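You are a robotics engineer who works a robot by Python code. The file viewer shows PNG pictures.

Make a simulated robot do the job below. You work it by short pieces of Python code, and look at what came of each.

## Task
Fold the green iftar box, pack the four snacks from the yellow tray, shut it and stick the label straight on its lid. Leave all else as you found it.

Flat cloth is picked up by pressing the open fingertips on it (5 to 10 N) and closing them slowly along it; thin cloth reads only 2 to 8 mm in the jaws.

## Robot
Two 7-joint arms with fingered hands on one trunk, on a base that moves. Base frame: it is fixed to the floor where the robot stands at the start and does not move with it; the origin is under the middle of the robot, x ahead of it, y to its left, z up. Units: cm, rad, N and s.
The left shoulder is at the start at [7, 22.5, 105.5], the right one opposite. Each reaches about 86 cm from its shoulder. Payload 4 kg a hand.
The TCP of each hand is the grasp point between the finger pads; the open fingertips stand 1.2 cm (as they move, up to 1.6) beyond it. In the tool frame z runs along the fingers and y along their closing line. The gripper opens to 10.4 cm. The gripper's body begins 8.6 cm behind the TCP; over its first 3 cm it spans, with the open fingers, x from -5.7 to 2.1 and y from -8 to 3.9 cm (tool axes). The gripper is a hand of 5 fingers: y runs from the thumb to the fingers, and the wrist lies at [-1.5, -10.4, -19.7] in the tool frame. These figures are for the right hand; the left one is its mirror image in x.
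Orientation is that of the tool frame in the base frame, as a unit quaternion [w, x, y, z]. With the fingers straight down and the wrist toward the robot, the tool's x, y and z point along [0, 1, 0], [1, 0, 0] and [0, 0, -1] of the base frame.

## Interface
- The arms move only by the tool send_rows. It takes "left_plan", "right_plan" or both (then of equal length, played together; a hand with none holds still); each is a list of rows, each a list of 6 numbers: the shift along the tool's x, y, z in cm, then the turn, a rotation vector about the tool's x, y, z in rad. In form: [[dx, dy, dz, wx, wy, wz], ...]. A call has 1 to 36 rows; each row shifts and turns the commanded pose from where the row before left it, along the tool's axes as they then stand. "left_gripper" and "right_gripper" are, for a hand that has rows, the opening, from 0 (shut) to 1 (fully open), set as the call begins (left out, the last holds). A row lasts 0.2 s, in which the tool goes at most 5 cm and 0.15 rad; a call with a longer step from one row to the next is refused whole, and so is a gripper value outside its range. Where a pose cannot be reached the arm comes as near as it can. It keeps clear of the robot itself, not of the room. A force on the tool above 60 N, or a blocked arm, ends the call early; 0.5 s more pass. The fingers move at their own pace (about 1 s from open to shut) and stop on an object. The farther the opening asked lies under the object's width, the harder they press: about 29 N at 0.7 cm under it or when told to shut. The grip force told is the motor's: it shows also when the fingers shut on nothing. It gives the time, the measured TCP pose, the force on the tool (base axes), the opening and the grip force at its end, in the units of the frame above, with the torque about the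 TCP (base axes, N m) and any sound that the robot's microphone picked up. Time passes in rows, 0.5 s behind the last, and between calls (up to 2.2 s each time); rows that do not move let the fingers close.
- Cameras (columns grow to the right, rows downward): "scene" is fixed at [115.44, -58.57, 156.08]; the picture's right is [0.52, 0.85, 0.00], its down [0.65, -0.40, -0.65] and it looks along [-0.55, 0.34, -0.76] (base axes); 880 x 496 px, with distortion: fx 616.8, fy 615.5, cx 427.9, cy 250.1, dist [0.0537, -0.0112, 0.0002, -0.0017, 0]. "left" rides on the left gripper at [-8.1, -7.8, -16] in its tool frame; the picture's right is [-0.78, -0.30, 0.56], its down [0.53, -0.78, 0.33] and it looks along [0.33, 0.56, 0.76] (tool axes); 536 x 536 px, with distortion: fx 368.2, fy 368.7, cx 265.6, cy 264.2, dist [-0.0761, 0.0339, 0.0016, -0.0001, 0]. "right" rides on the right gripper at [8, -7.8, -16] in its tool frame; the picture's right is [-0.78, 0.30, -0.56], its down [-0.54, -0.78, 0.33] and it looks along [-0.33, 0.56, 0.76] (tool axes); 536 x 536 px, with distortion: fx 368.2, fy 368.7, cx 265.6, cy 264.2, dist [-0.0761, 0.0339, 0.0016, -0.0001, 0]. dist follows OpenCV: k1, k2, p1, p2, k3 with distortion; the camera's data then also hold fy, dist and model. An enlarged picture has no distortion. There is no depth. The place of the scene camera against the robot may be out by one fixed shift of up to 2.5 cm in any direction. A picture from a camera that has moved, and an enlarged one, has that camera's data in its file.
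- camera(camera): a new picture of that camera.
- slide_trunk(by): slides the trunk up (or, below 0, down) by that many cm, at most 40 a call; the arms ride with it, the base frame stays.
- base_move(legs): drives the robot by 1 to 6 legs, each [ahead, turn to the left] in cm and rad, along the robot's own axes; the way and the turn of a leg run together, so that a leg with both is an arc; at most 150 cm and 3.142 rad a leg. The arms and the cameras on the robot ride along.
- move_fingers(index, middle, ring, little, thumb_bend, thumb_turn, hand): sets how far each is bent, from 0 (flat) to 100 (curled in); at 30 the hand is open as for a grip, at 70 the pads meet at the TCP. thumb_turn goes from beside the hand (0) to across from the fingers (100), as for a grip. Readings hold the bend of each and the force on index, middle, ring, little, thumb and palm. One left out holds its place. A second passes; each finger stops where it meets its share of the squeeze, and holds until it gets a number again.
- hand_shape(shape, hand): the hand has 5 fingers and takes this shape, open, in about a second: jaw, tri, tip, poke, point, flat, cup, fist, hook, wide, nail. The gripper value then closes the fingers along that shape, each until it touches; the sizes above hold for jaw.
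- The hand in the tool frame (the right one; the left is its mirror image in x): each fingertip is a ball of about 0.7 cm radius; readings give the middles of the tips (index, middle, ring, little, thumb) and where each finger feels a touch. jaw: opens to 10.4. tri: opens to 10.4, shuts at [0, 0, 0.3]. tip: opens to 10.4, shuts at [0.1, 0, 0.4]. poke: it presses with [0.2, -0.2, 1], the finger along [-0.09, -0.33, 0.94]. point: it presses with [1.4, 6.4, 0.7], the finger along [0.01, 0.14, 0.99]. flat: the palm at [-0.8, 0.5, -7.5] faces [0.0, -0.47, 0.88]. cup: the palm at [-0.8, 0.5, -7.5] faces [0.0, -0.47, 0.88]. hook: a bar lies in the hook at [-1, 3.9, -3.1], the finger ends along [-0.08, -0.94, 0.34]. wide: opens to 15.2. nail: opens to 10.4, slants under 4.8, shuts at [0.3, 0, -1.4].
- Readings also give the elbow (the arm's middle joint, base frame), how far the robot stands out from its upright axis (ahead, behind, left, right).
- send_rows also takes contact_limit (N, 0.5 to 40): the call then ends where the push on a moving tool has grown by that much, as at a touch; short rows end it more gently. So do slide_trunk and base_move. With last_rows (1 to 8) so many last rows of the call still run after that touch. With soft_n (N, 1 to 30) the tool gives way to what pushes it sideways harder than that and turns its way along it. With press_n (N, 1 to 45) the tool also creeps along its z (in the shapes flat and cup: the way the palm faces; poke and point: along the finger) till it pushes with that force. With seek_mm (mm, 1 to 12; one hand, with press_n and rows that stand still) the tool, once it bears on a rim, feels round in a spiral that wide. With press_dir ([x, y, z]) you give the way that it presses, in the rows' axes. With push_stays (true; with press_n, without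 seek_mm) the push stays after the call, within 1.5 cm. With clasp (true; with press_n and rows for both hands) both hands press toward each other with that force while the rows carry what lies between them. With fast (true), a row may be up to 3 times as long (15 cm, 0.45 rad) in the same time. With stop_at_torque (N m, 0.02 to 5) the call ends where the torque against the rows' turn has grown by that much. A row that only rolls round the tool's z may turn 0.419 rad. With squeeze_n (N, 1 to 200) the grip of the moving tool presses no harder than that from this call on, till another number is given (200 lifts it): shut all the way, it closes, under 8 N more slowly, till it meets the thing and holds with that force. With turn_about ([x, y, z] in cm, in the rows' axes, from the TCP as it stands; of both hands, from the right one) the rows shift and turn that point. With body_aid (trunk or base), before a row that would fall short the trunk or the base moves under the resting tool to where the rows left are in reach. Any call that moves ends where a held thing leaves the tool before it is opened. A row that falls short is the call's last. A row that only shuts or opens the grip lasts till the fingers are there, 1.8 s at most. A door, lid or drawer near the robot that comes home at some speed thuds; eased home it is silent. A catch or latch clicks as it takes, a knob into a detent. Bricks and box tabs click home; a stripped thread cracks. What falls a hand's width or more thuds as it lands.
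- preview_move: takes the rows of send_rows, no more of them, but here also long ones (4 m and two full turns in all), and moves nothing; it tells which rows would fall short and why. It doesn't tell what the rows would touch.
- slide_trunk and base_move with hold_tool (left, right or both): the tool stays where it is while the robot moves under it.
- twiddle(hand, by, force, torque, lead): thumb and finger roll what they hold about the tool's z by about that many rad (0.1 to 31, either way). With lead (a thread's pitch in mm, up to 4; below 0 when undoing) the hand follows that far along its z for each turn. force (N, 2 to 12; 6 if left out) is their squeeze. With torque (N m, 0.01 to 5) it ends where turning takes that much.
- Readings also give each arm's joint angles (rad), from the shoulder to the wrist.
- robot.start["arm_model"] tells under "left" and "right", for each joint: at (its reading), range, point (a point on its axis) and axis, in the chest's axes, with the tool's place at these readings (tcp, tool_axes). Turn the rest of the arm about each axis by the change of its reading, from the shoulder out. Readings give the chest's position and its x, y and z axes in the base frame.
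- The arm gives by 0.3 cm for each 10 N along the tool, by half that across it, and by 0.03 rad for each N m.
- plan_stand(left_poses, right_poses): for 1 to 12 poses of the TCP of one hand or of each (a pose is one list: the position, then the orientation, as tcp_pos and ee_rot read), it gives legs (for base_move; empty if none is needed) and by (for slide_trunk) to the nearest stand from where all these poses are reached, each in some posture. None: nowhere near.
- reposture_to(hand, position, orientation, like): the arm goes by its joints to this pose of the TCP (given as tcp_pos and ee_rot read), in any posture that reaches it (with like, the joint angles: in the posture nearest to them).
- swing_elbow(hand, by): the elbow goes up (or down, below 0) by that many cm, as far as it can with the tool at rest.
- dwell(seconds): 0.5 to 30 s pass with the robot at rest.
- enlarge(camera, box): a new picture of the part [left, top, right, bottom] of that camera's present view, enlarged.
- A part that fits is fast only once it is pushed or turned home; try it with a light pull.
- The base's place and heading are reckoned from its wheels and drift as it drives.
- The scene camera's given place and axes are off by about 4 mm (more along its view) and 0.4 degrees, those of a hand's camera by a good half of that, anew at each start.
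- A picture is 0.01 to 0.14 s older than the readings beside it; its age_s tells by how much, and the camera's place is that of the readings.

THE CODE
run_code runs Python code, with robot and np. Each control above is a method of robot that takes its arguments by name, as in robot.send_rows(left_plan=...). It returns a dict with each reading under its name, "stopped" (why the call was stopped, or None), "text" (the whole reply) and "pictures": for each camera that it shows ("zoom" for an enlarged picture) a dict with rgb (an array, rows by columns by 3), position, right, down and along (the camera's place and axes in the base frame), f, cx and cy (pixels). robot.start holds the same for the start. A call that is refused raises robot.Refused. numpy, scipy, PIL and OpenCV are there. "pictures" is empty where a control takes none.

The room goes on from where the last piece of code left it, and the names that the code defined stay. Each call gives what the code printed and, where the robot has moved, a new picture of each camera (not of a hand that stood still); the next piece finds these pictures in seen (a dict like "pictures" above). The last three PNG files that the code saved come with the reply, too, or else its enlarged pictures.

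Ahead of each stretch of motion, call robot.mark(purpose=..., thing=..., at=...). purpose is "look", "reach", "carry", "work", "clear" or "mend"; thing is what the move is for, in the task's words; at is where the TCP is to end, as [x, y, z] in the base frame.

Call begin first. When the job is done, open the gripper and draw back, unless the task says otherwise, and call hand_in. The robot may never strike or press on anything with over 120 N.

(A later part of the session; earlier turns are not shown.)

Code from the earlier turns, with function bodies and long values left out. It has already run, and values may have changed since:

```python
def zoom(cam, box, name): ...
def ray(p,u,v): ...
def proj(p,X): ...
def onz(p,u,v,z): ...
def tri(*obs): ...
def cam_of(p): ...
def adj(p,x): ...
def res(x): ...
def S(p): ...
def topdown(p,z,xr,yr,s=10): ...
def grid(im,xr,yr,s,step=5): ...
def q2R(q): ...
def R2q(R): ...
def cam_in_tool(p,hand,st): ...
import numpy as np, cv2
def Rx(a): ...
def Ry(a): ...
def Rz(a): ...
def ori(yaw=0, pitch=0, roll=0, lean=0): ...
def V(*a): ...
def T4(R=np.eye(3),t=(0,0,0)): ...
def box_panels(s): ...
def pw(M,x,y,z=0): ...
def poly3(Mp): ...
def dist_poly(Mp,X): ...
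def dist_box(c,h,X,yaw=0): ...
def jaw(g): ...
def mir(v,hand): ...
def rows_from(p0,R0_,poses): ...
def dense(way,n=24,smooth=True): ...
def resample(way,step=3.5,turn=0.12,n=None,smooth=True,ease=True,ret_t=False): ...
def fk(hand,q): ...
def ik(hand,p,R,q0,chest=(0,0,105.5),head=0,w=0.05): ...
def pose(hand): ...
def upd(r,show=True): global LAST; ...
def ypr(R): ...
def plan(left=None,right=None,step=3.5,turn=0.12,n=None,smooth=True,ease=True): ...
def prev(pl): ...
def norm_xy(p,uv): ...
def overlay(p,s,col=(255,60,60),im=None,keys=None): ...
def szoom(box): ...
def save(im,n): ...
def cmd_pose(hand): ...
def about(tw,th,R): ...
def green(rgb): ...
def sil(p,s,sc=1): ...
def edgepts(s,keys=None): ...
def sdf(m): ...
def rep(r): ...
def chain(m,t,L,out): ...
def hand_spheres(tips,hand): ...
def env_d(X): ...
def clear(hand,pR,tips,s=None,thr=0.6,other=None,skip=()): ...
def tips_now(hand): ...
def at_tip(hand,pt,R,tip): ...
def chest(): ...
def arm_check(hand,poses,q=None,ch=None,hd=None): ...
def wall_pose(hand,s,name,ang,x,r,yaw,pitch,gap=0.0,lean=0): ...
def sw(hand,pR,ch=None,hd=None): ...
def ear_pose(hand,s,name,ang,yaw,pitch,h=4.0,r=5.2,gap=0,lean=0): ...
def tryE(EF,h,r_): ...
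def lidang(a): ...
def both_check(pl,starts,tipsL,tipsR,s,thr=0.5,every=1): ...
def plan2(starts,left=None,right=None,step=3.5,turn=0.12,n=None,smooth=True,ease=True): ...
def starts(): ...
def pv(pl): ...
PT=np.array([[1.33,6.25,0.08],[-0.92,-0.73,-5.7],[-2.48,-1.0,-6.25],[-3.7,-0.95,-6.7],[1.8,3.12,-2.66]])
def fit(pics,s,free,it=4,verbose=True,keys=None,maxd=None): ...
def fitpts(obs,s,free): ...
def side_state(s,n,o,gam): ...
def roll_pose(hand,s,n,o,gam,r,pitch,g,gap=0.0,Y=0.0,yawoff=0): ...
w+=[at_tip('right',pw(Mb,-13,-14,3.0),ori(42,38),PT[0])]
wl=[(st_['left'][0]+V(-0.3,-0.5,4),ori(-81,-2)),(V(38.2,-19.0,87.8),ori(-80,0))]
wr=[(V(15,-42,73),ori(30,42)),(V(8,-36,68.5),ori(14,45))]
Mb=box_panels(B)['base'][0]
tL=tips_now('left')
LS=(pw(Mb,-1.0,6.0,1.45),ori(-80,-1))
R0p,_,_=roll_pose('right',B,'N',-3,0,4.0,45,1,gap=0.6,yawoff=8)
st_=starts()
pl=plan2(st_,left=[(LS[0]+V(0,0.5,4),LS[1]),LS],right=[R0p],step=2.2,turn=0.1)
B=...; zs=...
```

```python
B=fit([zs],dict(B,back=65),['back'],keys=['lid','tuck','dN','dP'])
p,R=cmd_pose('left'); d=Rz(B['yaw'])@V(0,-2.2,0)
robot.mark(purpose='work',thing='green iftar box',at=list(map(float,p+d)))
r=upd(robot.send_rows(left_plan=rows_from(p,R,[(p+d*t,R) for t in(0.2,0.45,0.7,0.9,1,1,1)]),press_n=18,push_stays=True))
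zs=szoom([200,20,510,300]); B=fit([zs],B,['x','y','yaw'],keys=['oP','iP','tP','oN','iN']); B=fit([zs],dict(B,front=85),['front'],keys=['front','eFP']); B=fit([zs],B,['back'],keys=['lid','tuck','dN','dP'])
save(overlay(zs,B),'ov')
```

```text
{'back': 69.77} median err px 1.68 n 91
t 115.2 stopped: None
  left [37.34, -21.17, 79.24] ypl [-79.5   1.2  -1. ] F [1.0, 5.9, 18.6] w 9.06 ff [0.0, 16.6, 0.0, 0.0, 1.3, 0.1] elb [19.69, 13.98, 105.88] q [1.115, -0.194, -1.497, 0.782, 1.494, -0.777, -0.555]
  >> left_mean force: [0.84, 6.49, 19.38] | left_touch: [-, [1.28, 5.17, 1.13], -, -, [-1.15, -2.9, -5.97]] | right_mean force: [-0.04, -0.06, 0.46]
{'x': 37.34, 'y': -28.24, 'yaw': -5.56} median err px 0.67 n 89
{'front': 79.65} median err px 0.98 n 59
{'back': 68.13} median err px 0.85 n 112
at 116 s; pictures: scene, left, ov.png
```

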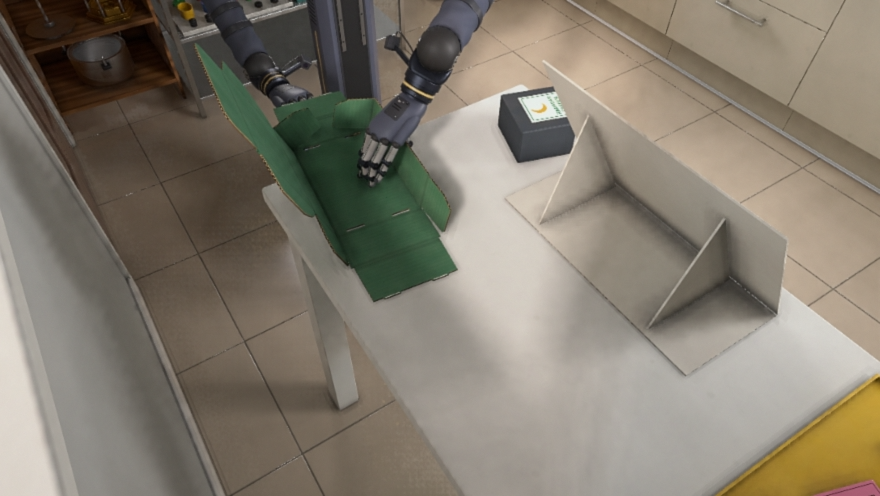

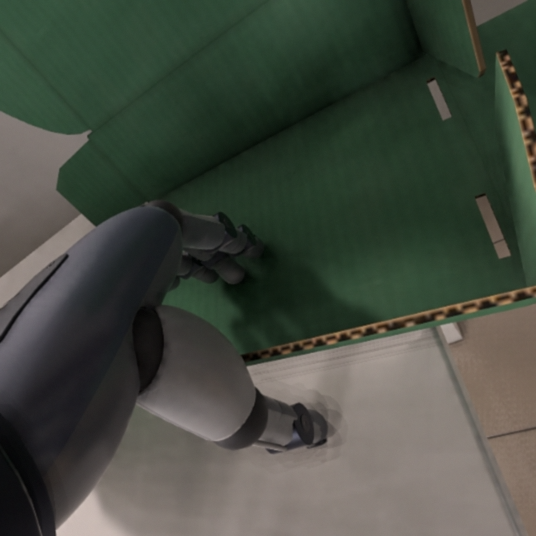

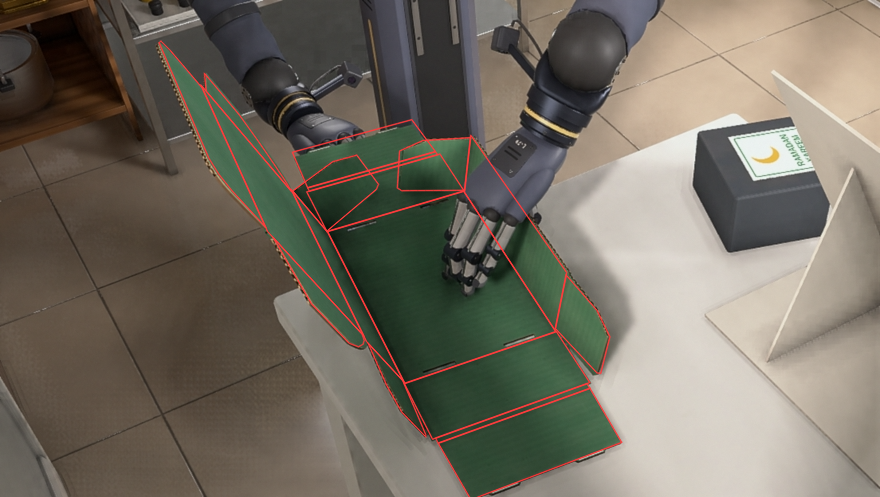

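```python
r=upd(robot.send_rows(left_plan=[[0]*6]*4,left_gripper=0.6,squeeze_n=12,press_n=18,push_stays=True)); print(r['left_fingertips'],r['left_bend'])
zs=szoom([200,20,510,300]); B=fit([zs],B,['x','y','yaw'],keys=['oP','iP','tP','oN','iN']); B=fit([zs],dict(B,front=87),['front'],keys=['front','eFP']); B=fit([zs],B,['back'],keys=['lid','tuck','dN','dP'])
save(overlay(zs,B),'ov')
```

```text
t 119.1 stopped: None
  left [37.33, -21.65, 79.15] ypl [-79.6   1.3  -1. ] F [3.0, -3.6, 17.1] w 6.96 ff [4.1, 10.5, 0.1, 0.0, 2.9, 0.0] elb [19.5, 13.85, 105.7] q [1.115, -0.206, -1.494, 0.766, 1.499, -0.778, -0.565]
  >> left_mean force: [3.19, 0.45, 17.08] | left_touch: [[-1.07, 4.62, 1.1], [1.19, 4.88, 1.07], -, -, [-0.98, -2.83, -6.07]] | right_mean force: [0.36, -0.03, -0.25]
[[-0.53, 4.33, 0.33], [1.18, 4.71, 0.29], [2.72, 3.81, 0.05], [4.11, 4.04, -1.14], [0.06, -3.84, 0.24]] [42.0, 40.0, 47.0, 47.0, 45.0, 99.0]
{'x': 37.31, 'y': -28.23, 'yaw': -5.53} median err px 0.72 n 93
{'front': 84.38} median err px 1.03 n 58
{'back': 68.14} median err px 0.91 n 113
at 120 s; pictures: scene, left, ov.png
```

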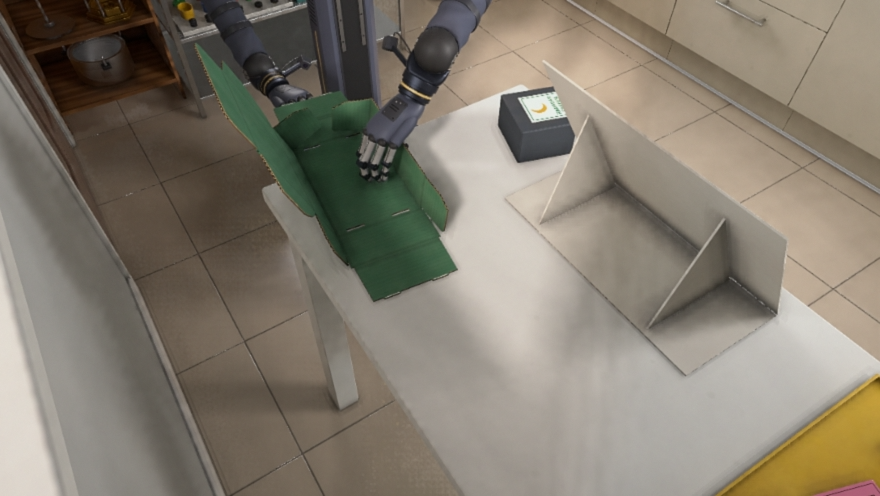

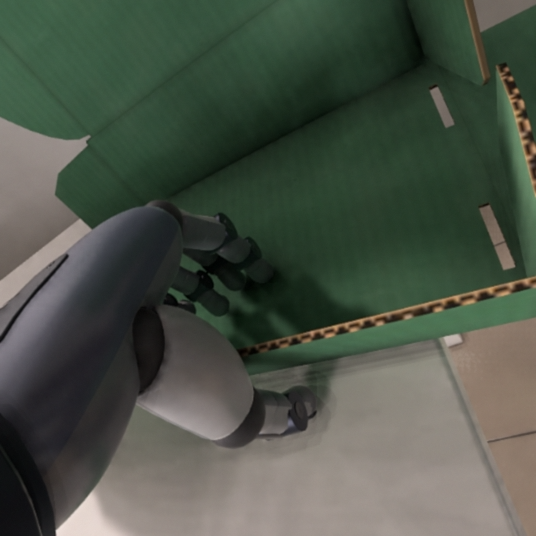

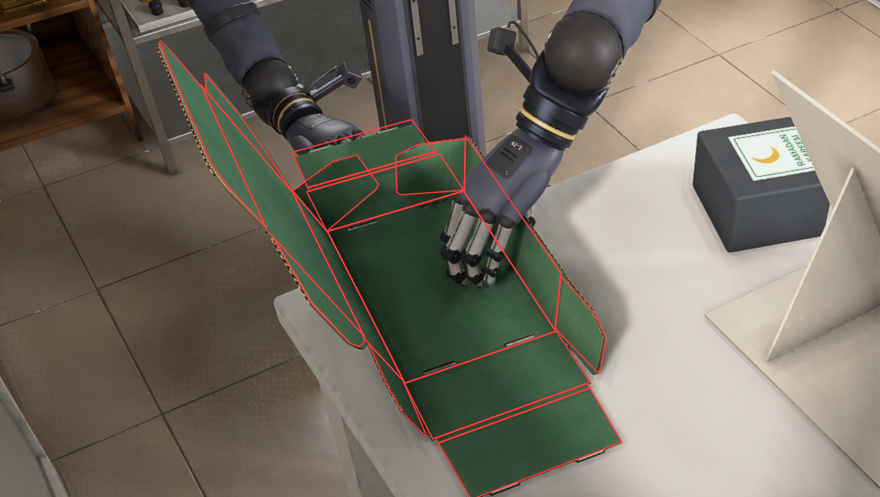

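```python
p,R=cmd_pose('left'); d=Rz(B['yaw'])@V(0,-1.3,0)
r=upd(robot.send_rows(left_plan=rows_from(p,R,[(p+d*t,R) for t in(0.3,0.65,1,1,1)]),press_n=18,push_stays=True)); print(r['left_fingertips'])
zs=szoom([200,20,510,300]); B=fit([zs],B,['x','y','yaw'],keys=['oP','iP','tP','oN','iN']); B=fit([zs],dict(B,front=89),['front'],keys=['front','eFP']); B=fit([zs],B,['back'],keys=['lid','tuck','dN','dP'])
save(overlay(zs,B),'ov')
Lh=('left',pose('left'),tips_now('left'))
Bq=dict(B,eFN=90,eBN=90)
RA=[(0,0,4.0,45,1,10),(20,0,4,45,1,12),(45,0,4,43,1,14),(70,0,4,40,1,16),(90,0,4.5,35,1,16),(91,25,4.7,32,1,15),(91,55,4.8,30,1,13),(91,90,4.8,28,1,10)]
ps=[]
for o,gam,r_,p_,g,yo in RA:
    w,t,tp=roll_pose('right',Bq,'N',o,gam,r_,p_,g,yawoff=yo,Y=-1.0*0); ps.append(w)
    print(o,gam,w[0],sw('right',w),clear('right',w,tp,t,0.8,Lh))
pl=plan2(starts(),right=ps,step=2,turn=0.1); pv(pl)
```

```text
t 123.4 stopped: None
  left [37.27, -22.73, 79.35] ypl [-79.5   0.8  -1. ] F [5.8, 2.8, 18.8] w 5.66 ff [6.2, 11.4, 0.1, 0.0, 1.1, 0.0] elb [19.2, 12.23, 105.76] q [1.117, -0.253, -1.487, 0.705, 1.499, -0.784, -0.579]
  >> left_mean force: [3.93, 2.82, 19.14] | left_touch: [[-0.98, 3.32, 1.09], [1.13, 3.45, 1.06], -, -, [-1.13, -2.69, -6.08]] | right_mean force: [0.16, 0.22, 0.05]
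[[-0.65, 3.21, 0.32], [1.11, 3.59, 0.23], [2.75, 3.16, 0.03], [4.2, 3.16, -1.14], [0.05, -3.72, 0.3]]
{'x': 37.32, 'y': -28.25, 'yaw': -5.5} median err px 0.72 n 94
{'front': 92.39} median err px 1.62 n 58
{'back': 68.16} median err px 0.91 n 114
0 0 [  8.6  -25.14  69.46] 44.1 {'middle/iN': 0.1, 'ring/iN': 0.2}
20 0 [  8.11 -25.26  75.13] 38.7 {'middle/iN': 0.1, 'ring/iN': 0.4}
45 0 [ 10.63 -25.69  81.67] 31.6 {'ring/iN': 0.1, 'middle/iN': 0.1, 'little_tip/iN': 0.6, 'ring_tip/iN': 0.7, 'little/iN': 0.7}
70 0 [ 14.88 -26.32  85.6 ] 27.5 {'ring/iN': 0.1, 'ring_tip/iN': 0.2, 'middle/iN': 0.3, 'middle_tip/iN': 0.6, 'little_tip/iN': 0.7}
90 0 [ 18.85 -26.78  87.74] 25.3 {'ring_tip/iN': 0.1, 'ring/iN': 0.3, 'middle_tip/iN': 0.4, 'middle/iN': 0.5}
91 25 [ 21.33 -26.97  88.16] 25.2 {'ring_tip/iN': 0.1, 'middle_tip/iN': 0.2, 'ring/iN': 0.5, 'middle/iN': 0.6, 'index_tip/iN': 0.7}
91 55 [ 23.71 -27.03  87.05] 26.7 {'middle_tip/iN': 0.1, 'ring_tip/iN': 0.3, 'index_tip/iN': 0.4, 'middle/iN': 0.8}
91 90 [ 25.14 -26.9   84.5 ] 28.8 {'index_tip/iN': 0.1, 'middle_tip/iN': 0.1, 'ring_tip/iN': 0.5, 'index/iN': 0.7}
preview: every row is in reach
at 126 s; pictures: scene, left, ov.png
```

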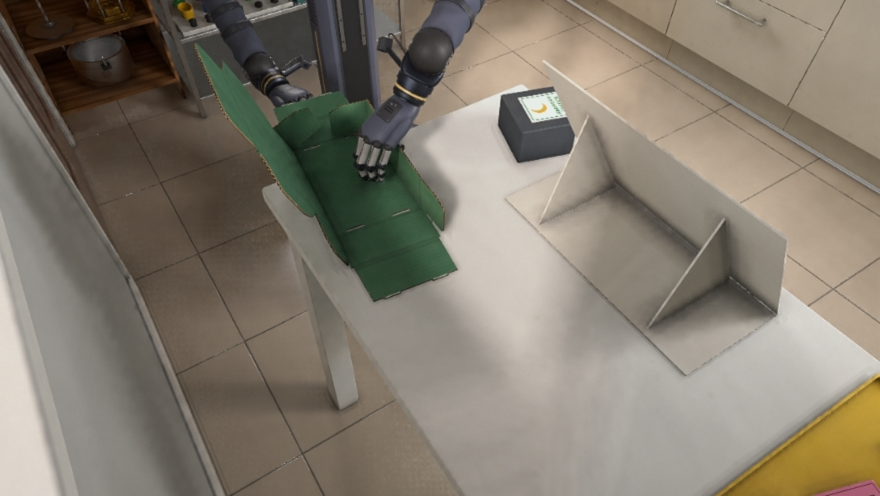

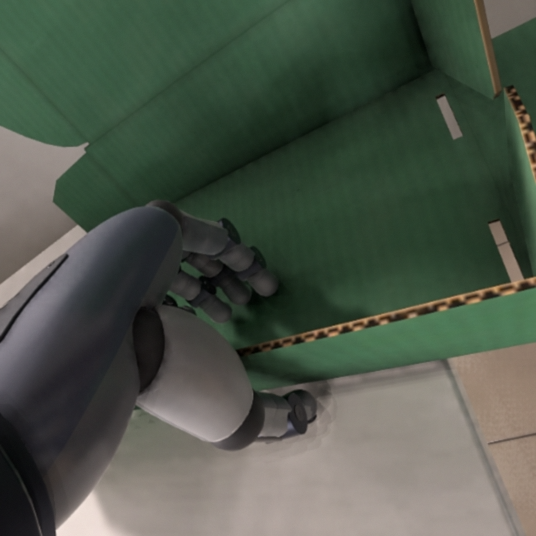

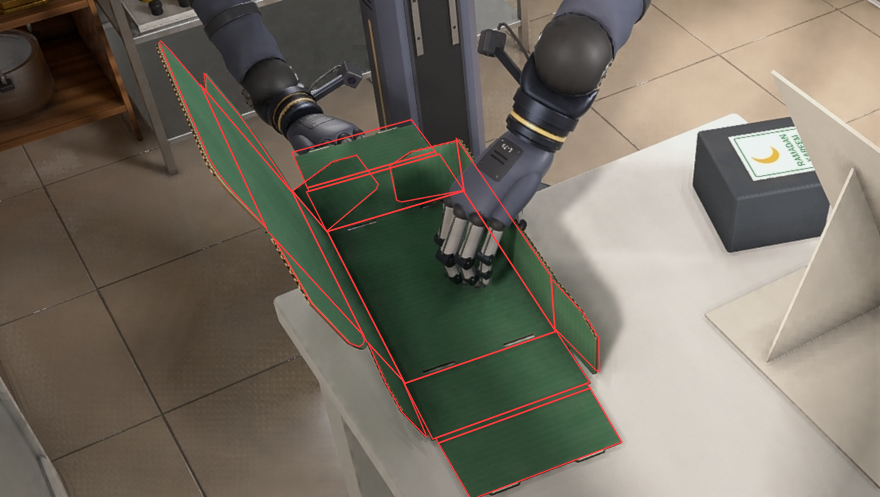

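```python
SHOW=['left','right']
robot.mark(purpose='work',thing='green iftar box',at=list(map(float,ps[4][0])))
r=upd(robot.send_rows(**plan2(starts(),right=ps[:5],step=1.6,turn=0.1)))
Bq=side_state(dict(B,eFN=90,eBN=90),'N',88,6)
zs=szoom([240,30,450,200]); save(overlay(zs,Bq,keys=['oN','tN','iN','eBN','eFN']),'ov'); save(zs['rgb'],'z')
```

```text
t 131.4 stopped: None
  left [37.24, -22.76, 79.35] ypl [-79.5   0.9  -1.1] F [3.9, 2.6, 18.4] w 5.68 ff [6.1, 11.1, 0.0, 0.1, 1.2, 0.1] elb [19.11, 12.29, 105.93] q [1.117, -0.255, -1.485, 0.703, 1.499, -0.785, -0.579]
  right [18.81, -26.65, 87.8] ypl [10.7 35.1 -0.2] F [-1.5, -0.2, 0.5] w 9.56 ff [0.0, 0.0, 0.8, 0.0, 0.1, 0.0] elb [-30.82, -37.08, 99.23] q [-0.883, 0.438, 0.239, 2.459, 0.429, -0.328, 0.03]
  >> left_touch: [[-0.98, 3.45, 1.12], [1.14, 3.48, 1.06], -, -, [-1.0, -2.82, -6.17]] | right_touch: [-, -, [-3.23, 6.62, 0.65], -, -]
at 132 s; pictures: scene, right, ov.png, z.png
```

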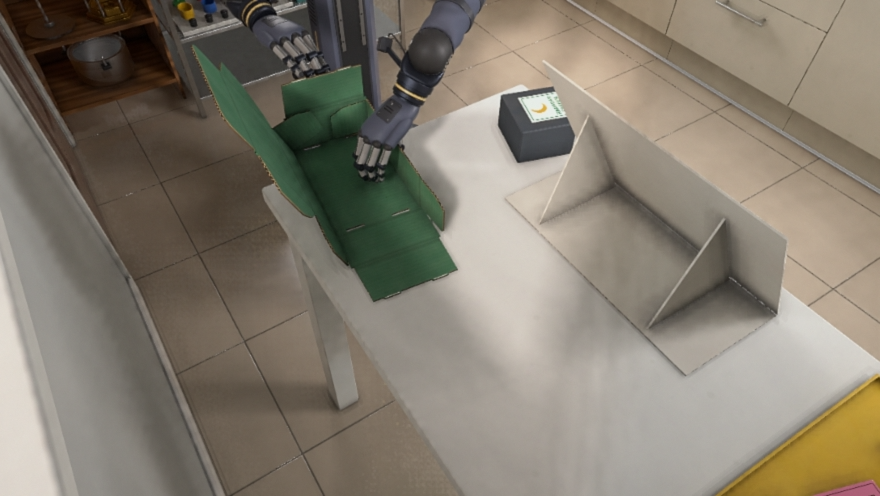

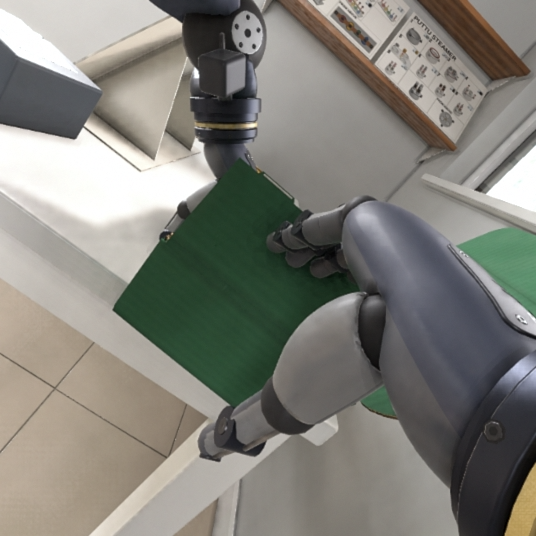

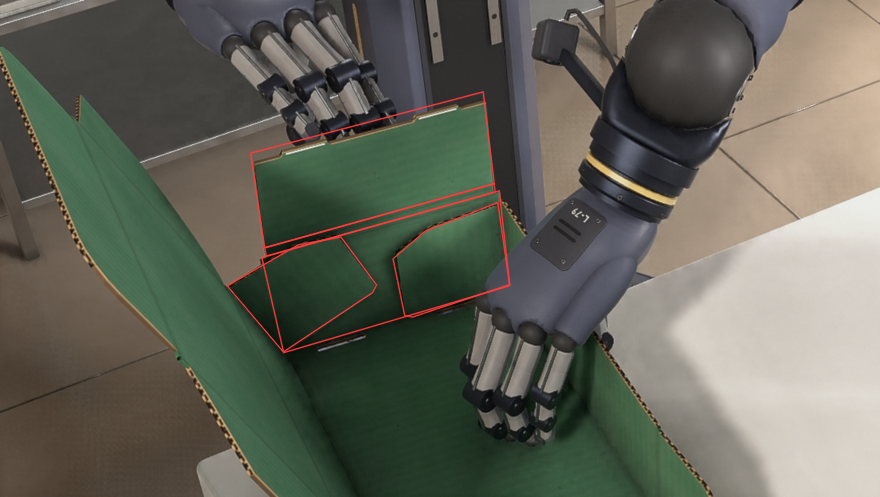

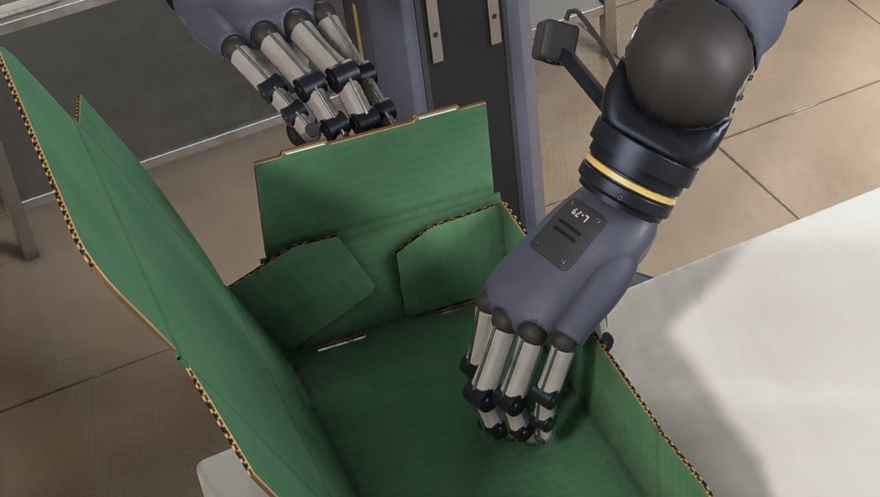

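```python
robot.mark(purpose='work',thing='green iftar box',at=list(map(float,ps[6][0])))
r=upd(robot.send_rows(**plan2(starts(),right=ps[5:7],step=1.0,turn=0.1)))
Bq=side_state(dict(B,eFN=90,eBN=90),'N',91,55)
zs=szoom([240,30,450,200]); save(overlay(zs,Bq,keys=['oN','tN','iN']),'ov'); save(zs['rgb'],'z')
save(robot.camera(camera='left')['pictures']['left']['rgb'],'l')
```

```text
t 134.7 stopped: None
  left [37.23, -22.75, 79.36] ypl [-79.3   0.9  -1. ] F [4.8, 2.3, 18.0] w 5.69 ff [5.9, 11.0, 0.0, 0.1, 1.1, 0.0] elb [19.35, 12.13, 106.21] q [1.114, -0.257, -1.485, 0.696, 1.501, -0.784, -0.585]
  right [23.76, -27.06, 87.26] ypl [ 7.1 30.4 -1. ] F [-1.4, 0.0, 1.3] w 9.55 ff [0.0, 2.0, 0.0, 0.0, 0.0, 0.0] elb [-25.37, -34.94, 93.7] q [-0.613, 0.37, 0.185, 2.414, 0.346, -0.627, 0.058]
  >> left_touch: [[-0.98, 3.43, 1.11], [1.16, 3.44, 1.11], -, -, [-1.01, -2.83, -6.11]] | right_touch: [-, [-1.6, 6.26, 1.12], -, -, -]
at 136 s; pictures: scene, right, ov.png, z.png, l.png
```

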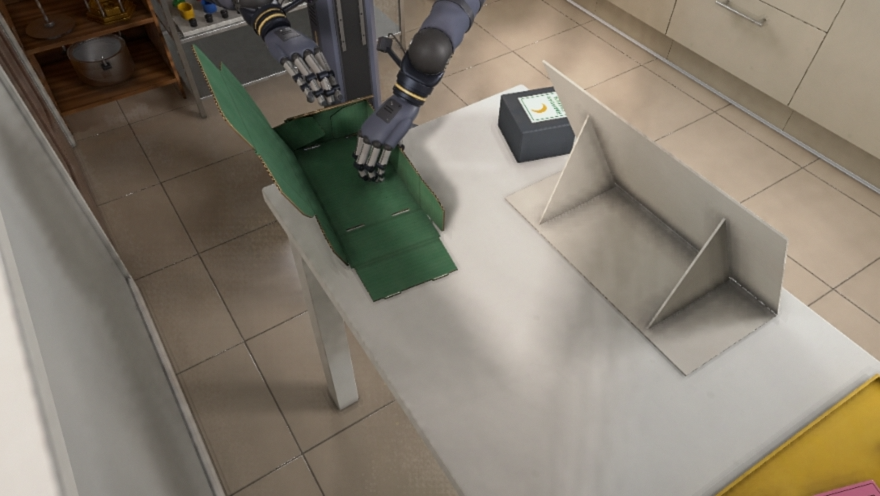

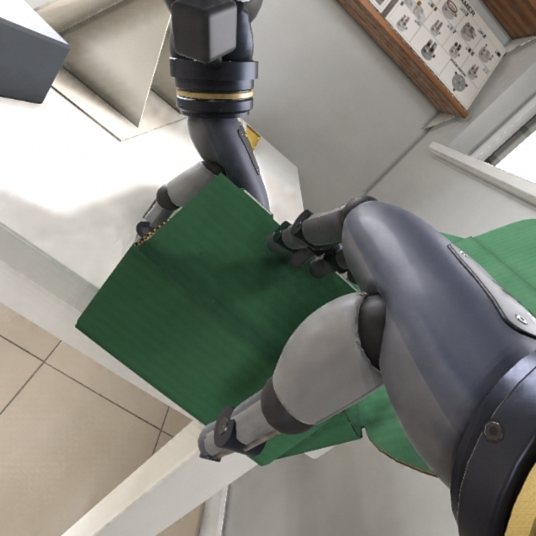

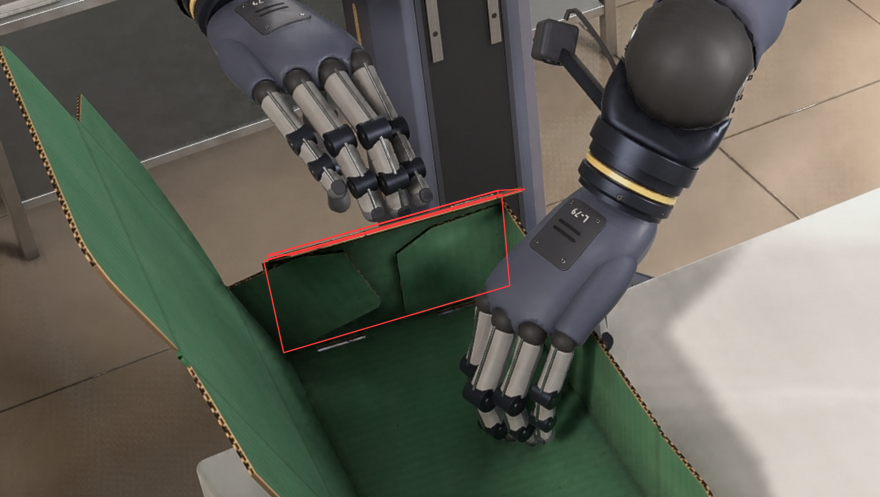

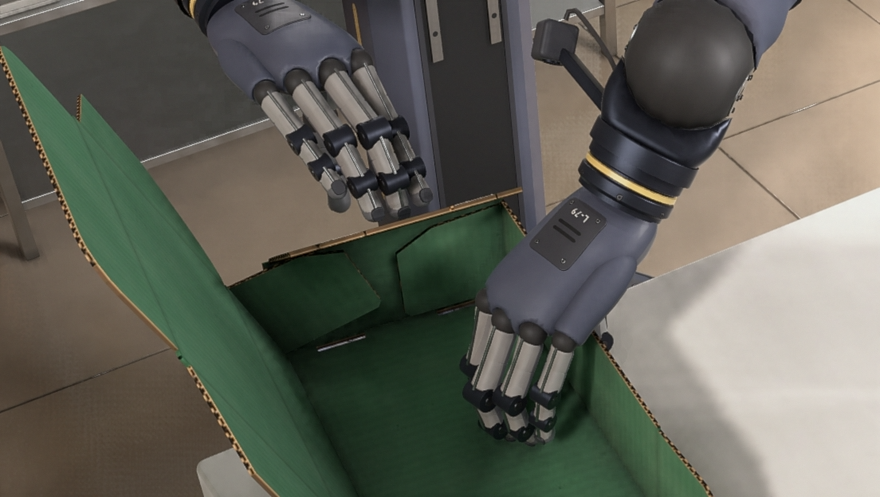

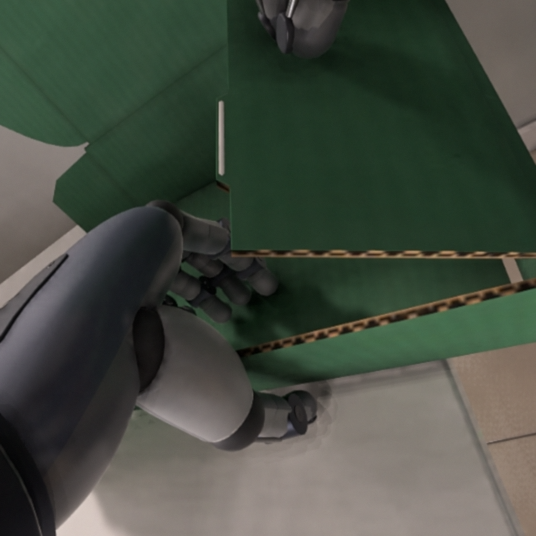

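```python
lp=robot.enlarge(camera='left',box=[200,120,536,456])['pictures']['zoom']
im=overlay(lp,dict(Bq,front=90),keys=['front','iN','base'])
im=overlay(lp,dict(Bq,front=94),col=(60,120,255),im=im,keys=['front'])
save(im,'ov')
zz=szoom([350,80,470,240]); im=overlay(zz,dict(Bq,front=90),keys=['front','eFP']); save(im,'ov2')
```

```text
at 139 s; pictures: ov.png, ov2.png
```

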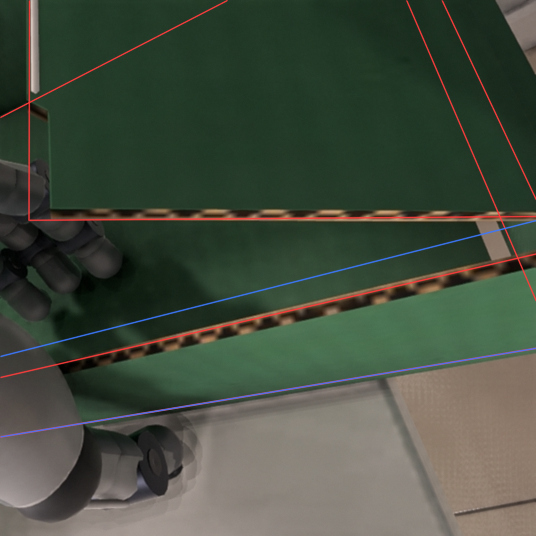

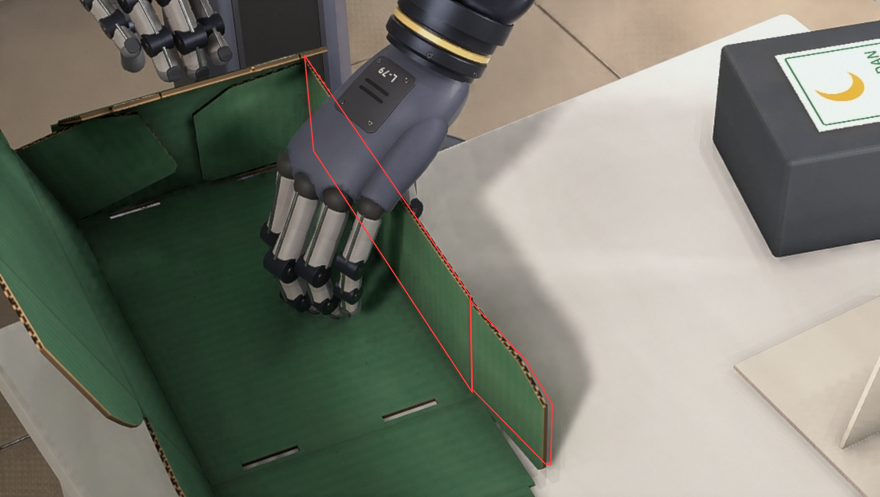

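```python
B['front']=90
def roll_key(hand,s,n,gam,r_,pitch,yo=0,o=90,want=0.15,Y=0.0):
    lo,hi=0.0,1.0
    for _ in range(9):
        g=(lo+hi)/2; w,t,tp=roll_pose(hand,s,n,o,gam,r_,pitch,g,yawoff=yo,Y=Y)
        N,X,rr=hand_spheres(tp,hand); m=np.array([k.startswith('thumb') for k in N]); M=box_panels(t)['o'+n][0]
        L=((X[m]@w[1].T+w[0])-M[:3,3])@M[:3,:3]; ins=L[:,1]<7.9
        d=(-L[ins,2]-rr[m][ins]-0.15).min() if ins.any() else 9
        if d>want: hi=g
        else: lo=g
    return w,t,tp,g
Bq=dict(B,eFN=90,eBN=90)
KC=[roll_key('right',Bq,'N',gam,r_,p_,yo) for gam,r_,p_,yo in[(92,4.7,32,8),(120,4.7,22,5),(148,4.7,10,2),(168,4.6,2,0)]]
for w,t,tp,g in KC: print(round(g,2),w[0],sw('right',w),clear('right',w,tp,t,0.6,Lh))
pv(plan2(starts(),right=[k[0] for k in KC],step=1.0))
w75,_,_=roll_pose('right',Bq,'N',91,75,4.8,30,1,yawoff=11)
robot.mark(purpose='work',thing='green iftar box',at=list(map(float,KC[1][0][0])))
SHOW=['right']
r=upd(robot.send_rows(**plan2(starts(),right=[w75],step=1.0)),False)
for w,t,tp,g in KC[:2]:
    r=upd(robot.send_rows(**plan2(starts(),right=[w],step=0.9,turn=0.07,ease=False),right_gripper=float(g),squeeze_n=10))
    if r['stopped']: break
zs=szoom([240,30,450,200]); save(overlay(zs,t,keys=['oN','tN','iN']),'ov'); save(zs['rgb'],'z')
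save(robot.camera(camera='left')['pictures']['left']['rgb'],'l')
```

```text
0.54 [ 27.16 -26.6   85.31] 29.8 {'index_tip/iN': 0.1, 'middle_tip/iN': 0.1, 'thumb_tip/oN': 0.2, 'thumb_tip/eFN': 0.4, 'ring_tip/iN': 0.5}
0.48 [ 27.22 -26.43  83.66] 29.8 {'index_tip/iN': 0.1, 'thumb_tip/oN': 0.2, 'middle_tip/iN': 0.2, 'thumb_tip/eFN': 0.4, 'ring_tip/iN': 0.6}
0.34 [ 26.75 -26.2   82.34] 30.3 {'index_tip/iN': 0.1, 'thumb_tip/oN': 0.2, 'middle_tip/iN': 0.2, 'thumb_tip/eFN': 0.4, 'ring_tip/iN': 0.5}
0.19 [ 26.09 -26.05  81.75] 31.0 {'index_tip/iN': 0.1, 'middle_tip/iN': 0.1, 'thumb_tip/oN': 0.2, 'ring_tip/iN': 0.2, 'thumb_tip/eFN': 0.4, 'little_tip/iN': 0.6}
preview: every row is in reach
t 144.6 stopped: None
  right [26.96, -26.65, 85.99] ypl [ 2.7 33.  -1. ] F [-2.3, 0.1, 8.8] w 6.26 ff [2.3, 6.4, 0.0, 0.0, 0.9, 0.1] elb [-22.63, -30.94, 90.75] q [-0.494, 0.244, 0.124, 2.316, 0.22, -0.607, 0.051]
  >> left_touch: [[-0.99, 3.37, 1.04], [1.17, 3.45, 1.12], -, -, [-1.02, -2.67, -6.11]] | right_touch: [[0.92, 3.87, 1.06], [-1.29, 3.98, 1.22], -, -, [-0.06, -3.07, 0.71]]
t 145.7 stopped: None
  right [27.05, -26.29, 85.78] ypl [-0.6 26.4  0.4] F [-11.3, -1.9, 32.5] w 5.58 ff [25.0, 5.4, 2.1, 0.0, 4.1, 0.0] elb [-20.37, -30.32, 89.62] q [-0.41, 0.23, 0.094, 2.339, 0.138, -0.833, 0.145]
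  >> left_touch: [[-0.95, 3.6, 1.13], [1.01, 3.52, 1.1], -, -, [-0.99, -2.81, -6.14]] | right_touch: [[0.89, 3.86, 1.09], [-1.41, 3.97, 1.05], [-3.13, 3.3, 0.81], -, [-0.11, -2.64, 0.62]]
at 146 s; pictures: scene, right, ov.png, z.png, l.png
```

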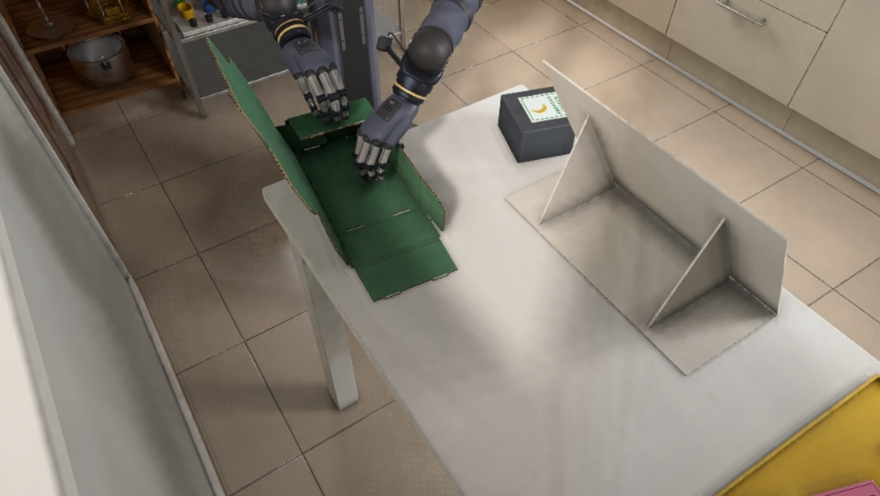

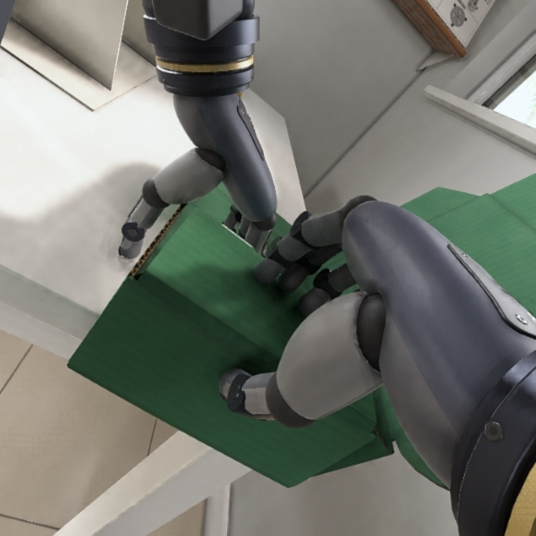

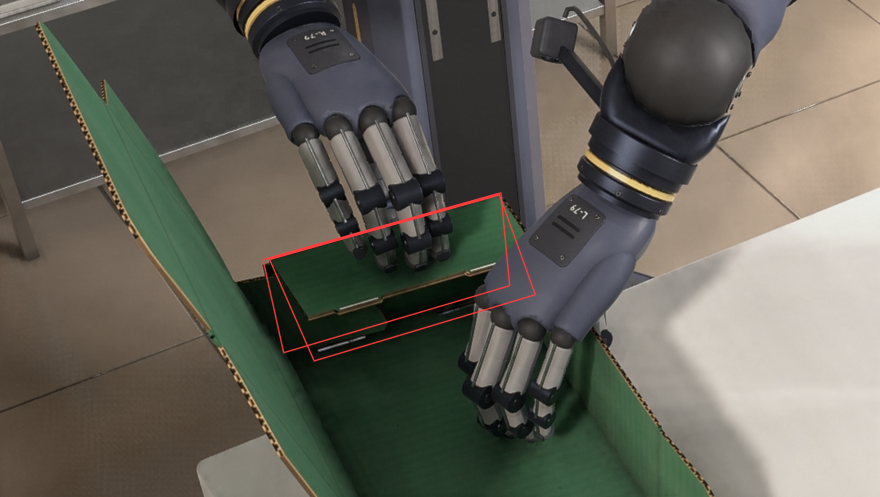

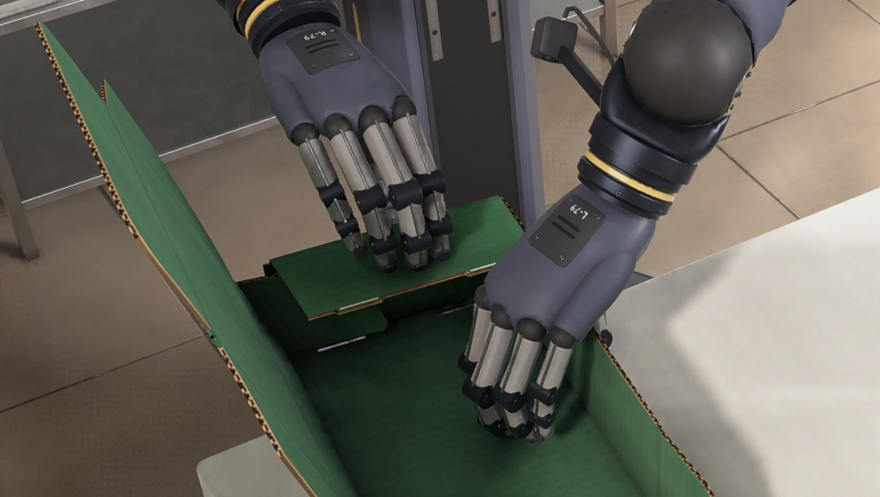

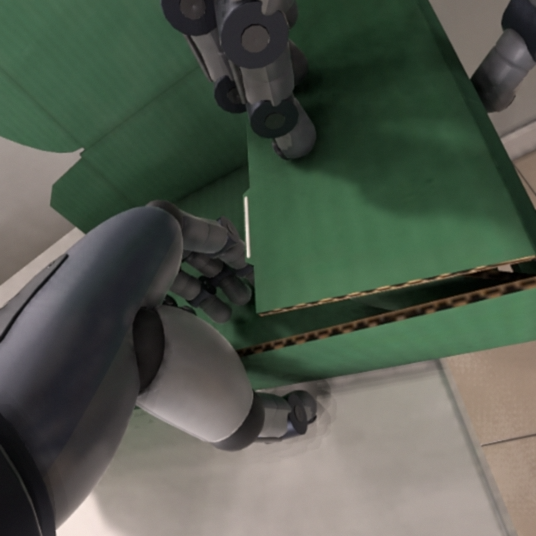

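```python
p,R=pose('right'); w=(p+V(0,0,0.35),ori(0,26))
robot.mark(purpose='mend',thing='green iftar box',at=list(map(float,w[0])))
SHOW=['left','right']
r=upd(robot.send_rows(**plan2(starts(),right=[w],step=0.7,turn=0.04,ease=False)))
zs=szoom([200,20,510,300]); B=fit([zs],B,['x','y','yaw'],keys=['oP','iP','tP']); B=fit([zs],B,['back'],keys=['lid','tuck','dN','dP'])
zs=szoom([265,90,385,170]); save(zs['rgb'],'z'); save(overlay(zs,side_state(dict(B,eBN=98),'N',90,80),keys=['oN','tN','iN','eBN','back']),'ov')
save(robot.enlarge(camera='right',box=[270,350,450,530])['pictures']['zoom']['rgb'],'r')
```

```text
t 147.3 stopped: None
  left [37.12, -22.73, 79.37] ypl [-79.6   1.2  -1.1] F [1.7, 1.8, 17.9] w 5.66 ff [6.9, 10.0, 0.1, 0.0, 1.8, 0.0] elb [18.89, 11.94, 106.46] q [1.11, -0.257, -1.484, 0.698, 1.501, -0.784, -0.588]
  right [26.98, -26.38, 86.21] ypl [ 1.  26.7  0.6] F [-1.9, 0.8, 1.9] w 5.19 ff [2.8, 1.1, 0.0, 0.0, 3.2, 0.0] elb [-20.79, -31.42, 90.14] q [-0.424, 0.262, 0.105, 2.356, 0.182, -0.826, 0.138]
  >> left_touch: [[-0.97, 3.55, 1.0], [1.23, 3.42, 1.13], -, -, [-1.03, -2.77, -6.15]] | right_touch: [[1.01, 3.31, 1.26], [-1.47, 3.44, 1.23], -, -, [0.06, -2.77, 0.62]]
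{'x': 37.28, 'y': -28.26, 'yaw': -5.45} median err px 0.36 n 54
{'back': 71.88} median err px 1.06 n 114
at 147 s; pictures: scene, right, z.png, ov.png, r.png
```

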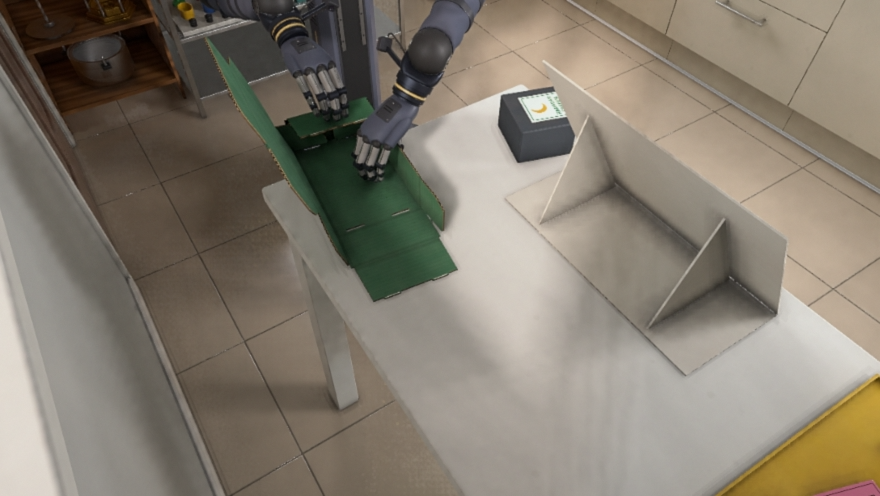

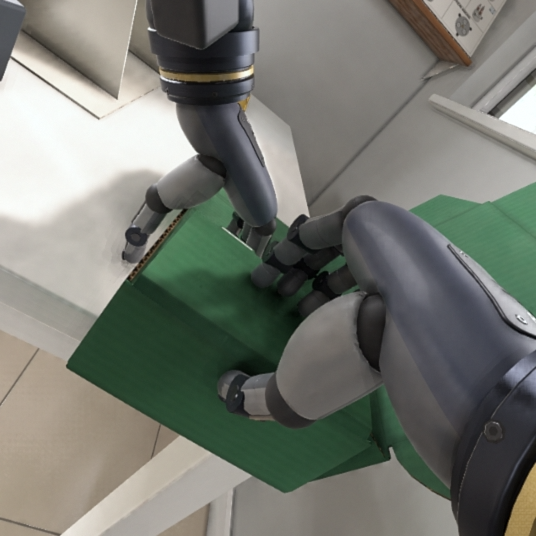

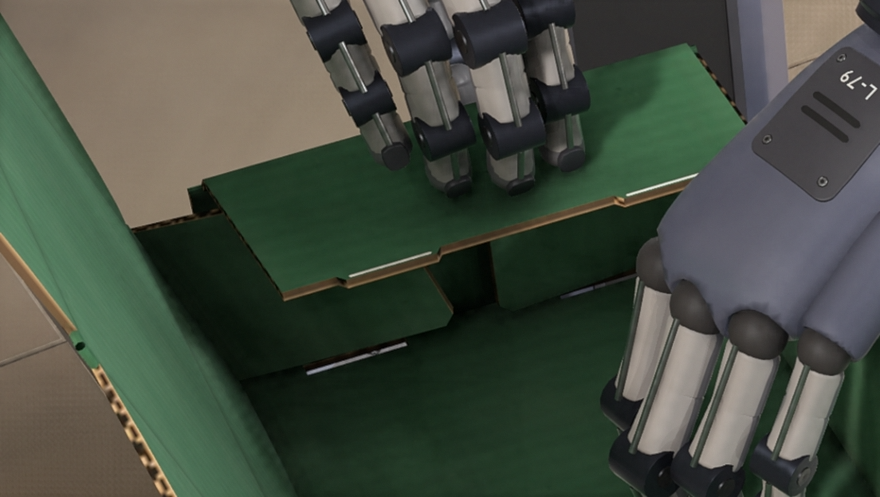

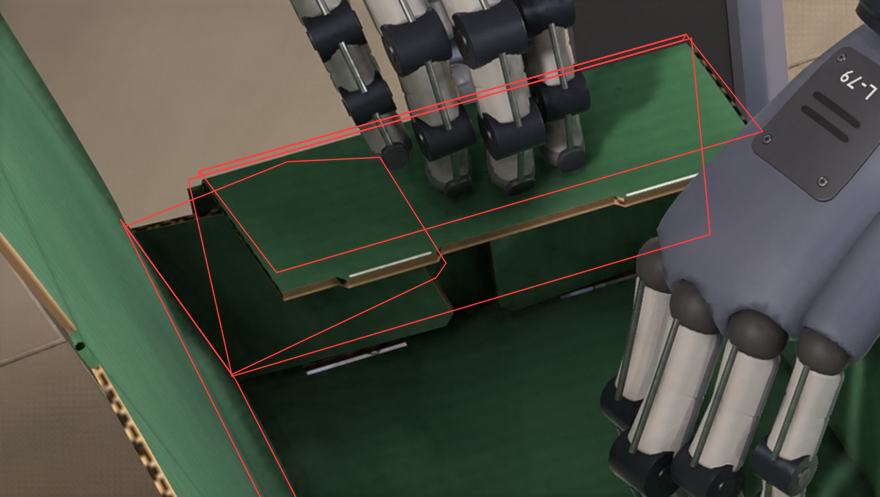

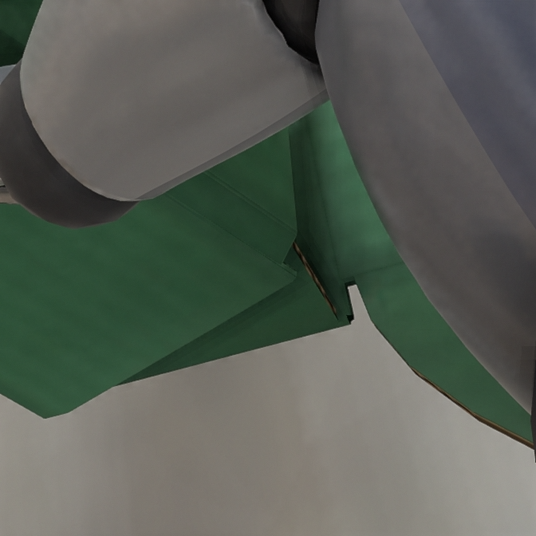

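```python
Bt=fitpts([(zs,'back',(11.95,7.3),(133,229)),(zs,'eBN',2,(448,326)),(zs,'eBN',1,(453,313))][:1],B,['back'])
zw=szoom([180,20,400,280]); Bt=fit([zw],dict(Bt,lid=-4),['lid'],keys=['lid','tuck','dN','dP'])
Bt=fitpts([(zs,'eBN',1,(448,326)),(zs,'eBN',2,(453,313))],dict(Bt,eBN=100),['eBN'])
B=side_state(dict(Bt,eFN=92),'N',90,88)
Rh=('right',pose('right'),tips_now('right'))
Tk=box_panels(B)['tuck'][0]; top=pw(Tk,5.5,6.7); print('top',top)
gL=0.6; Rl=ori(-72,20)
hook=at_tip('left',pw(Tk,5.5,3.6,-2.0),Rl,jaw(gL)[1]); print(hook[0],sw('left',hook),clear('left',hook,jaw(gL),B,1.5,Rh))
st_=starts()
wl=[(st_['left'][0]+V(0,1.2,5),ori(-80,0)),(V(35,-21.5,92),ori(-78,3)),(V(33,-29,105),ori(-75,12)),(hook[0]+V(0,2,7.5),ori(-72,20)),(hook[0]+V(0,0,4.5),Rl),hook]
print([sw('left',w) for w in wl])
pl=plan2(st_,left=wl,step=3.5,turn=0.12)
both_check(pl,st_,jaw(gL),Rh[2],B,1.0); ok=pv(pl)
save(overlay(zw,B),'ov')
```

```text
{'back': 73.33} res [ -7. -13.]
{'lid': -2.01} median err px 0.47 n 111
{'eBN': 113.93} res [-5. -1.  1.  1.]
top [ 30.18 -44.74 106.08]
[ 27.88 -42.43 101.57] 59.5 {'ring/tuck': -0.6, 'little_tip/tuck': -0.4, 'little/tuck': -0.2, 'index/tuck': 0.2, 'ring_tip/tuck': 0.4, 'middle/tuck': 0.5, 'middle_tip/tuck': 1.2}
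[59.4, 55.1, 55.0, 57.9, 59.4, 59.5]
1 L {'middle_tip/base': 0.3, 'index_tip/base': 0.4, 'thumb/front': 0.6, 'index_tip/table': 0.7} R {}
14 L {'middle_tip/tuck': 0.9} R {}
15 L {'ring/tuck': -0.3, 'ring_tip/tuck': -0.2, 'little_tip/tuck': 0.1, 'little/tuck': 0.5} R {}
16 L {'ring/tuck': -0.6, 'little_tip/tuck': -0.4, 'little/tuck': -0.2, 'index/tuck': 0.2} R {}
preview: left hand would fall short: row 13, 14 (row 13: the arm would meet the robot's body; short by 3.2 cm and 0.052 rad; no clear posture reaches the last pose from here; with body_aid the robot looks for a place from which the rows are in reach)
at 147 s; pictures: scene, ov.png
```

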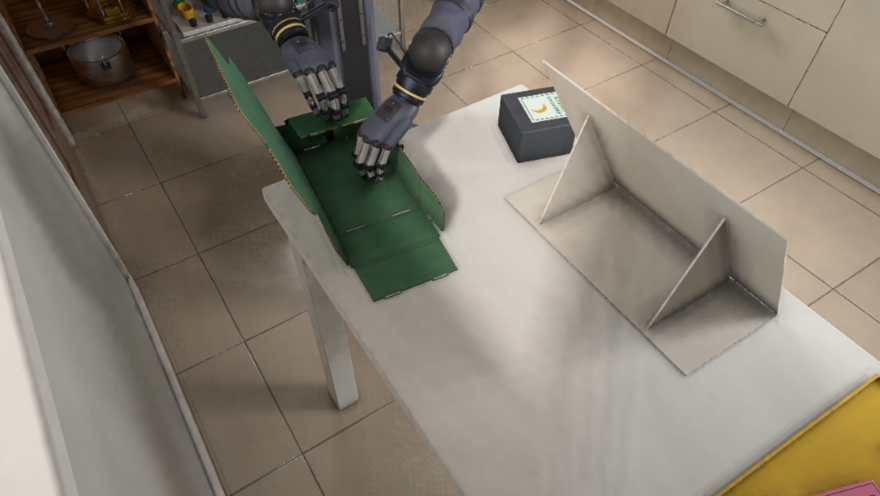

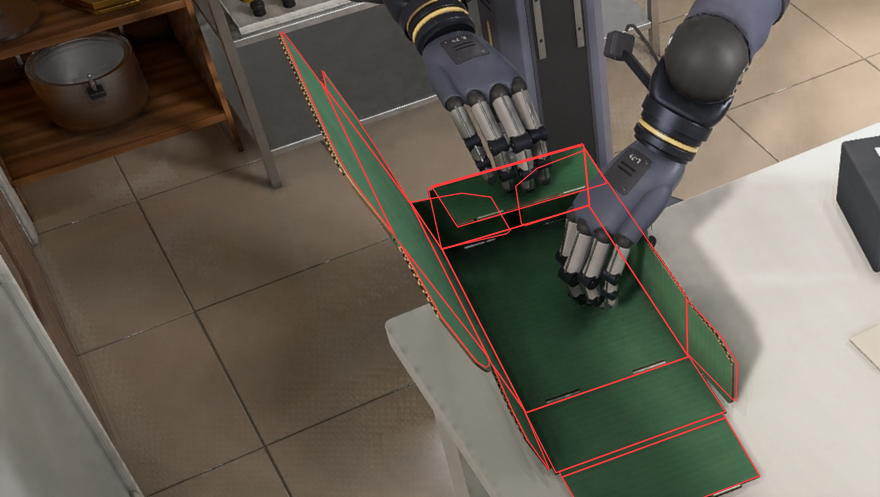

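```python
cands=[]
for xk in(3,0,-4):
  for yaw in(-75,-88,-100):
    for pit in(30,42,52):
      for gL in(0.3,0.45):
        Rl=ori(yaw,pit); hk=at_tip('left',pw(Tk,xk,4.9,-1.5),Rl,jaw(gL)[1])
        c=clear('left',hk,jaw(gL),B,3,Rh); m=min(c.values())
        if m>-0.25 and sw('left',hk)<62:
            wl=[(st_['left'][0]+V(0,1.2,5),ori(-80,0)),(V(35,-21.5,92),ori(-80,8)),(V(35,-29,104),ori((yaw-80)/2,pit*0.7)),(hk[0]+V(0,2,5),Rl),(hk[0]+V(0,0,3),Rl),hk]
            t=robot.preview_move(**plan2(st_,left=wl))['text'].split('\n')[0]
            print(xk,yaw,pit,gL,hk[0],sw('left',hk),m,list(c)[:2],t[:90])
```

```text
at 147 s; pictures: none, as the robot has not moved
```

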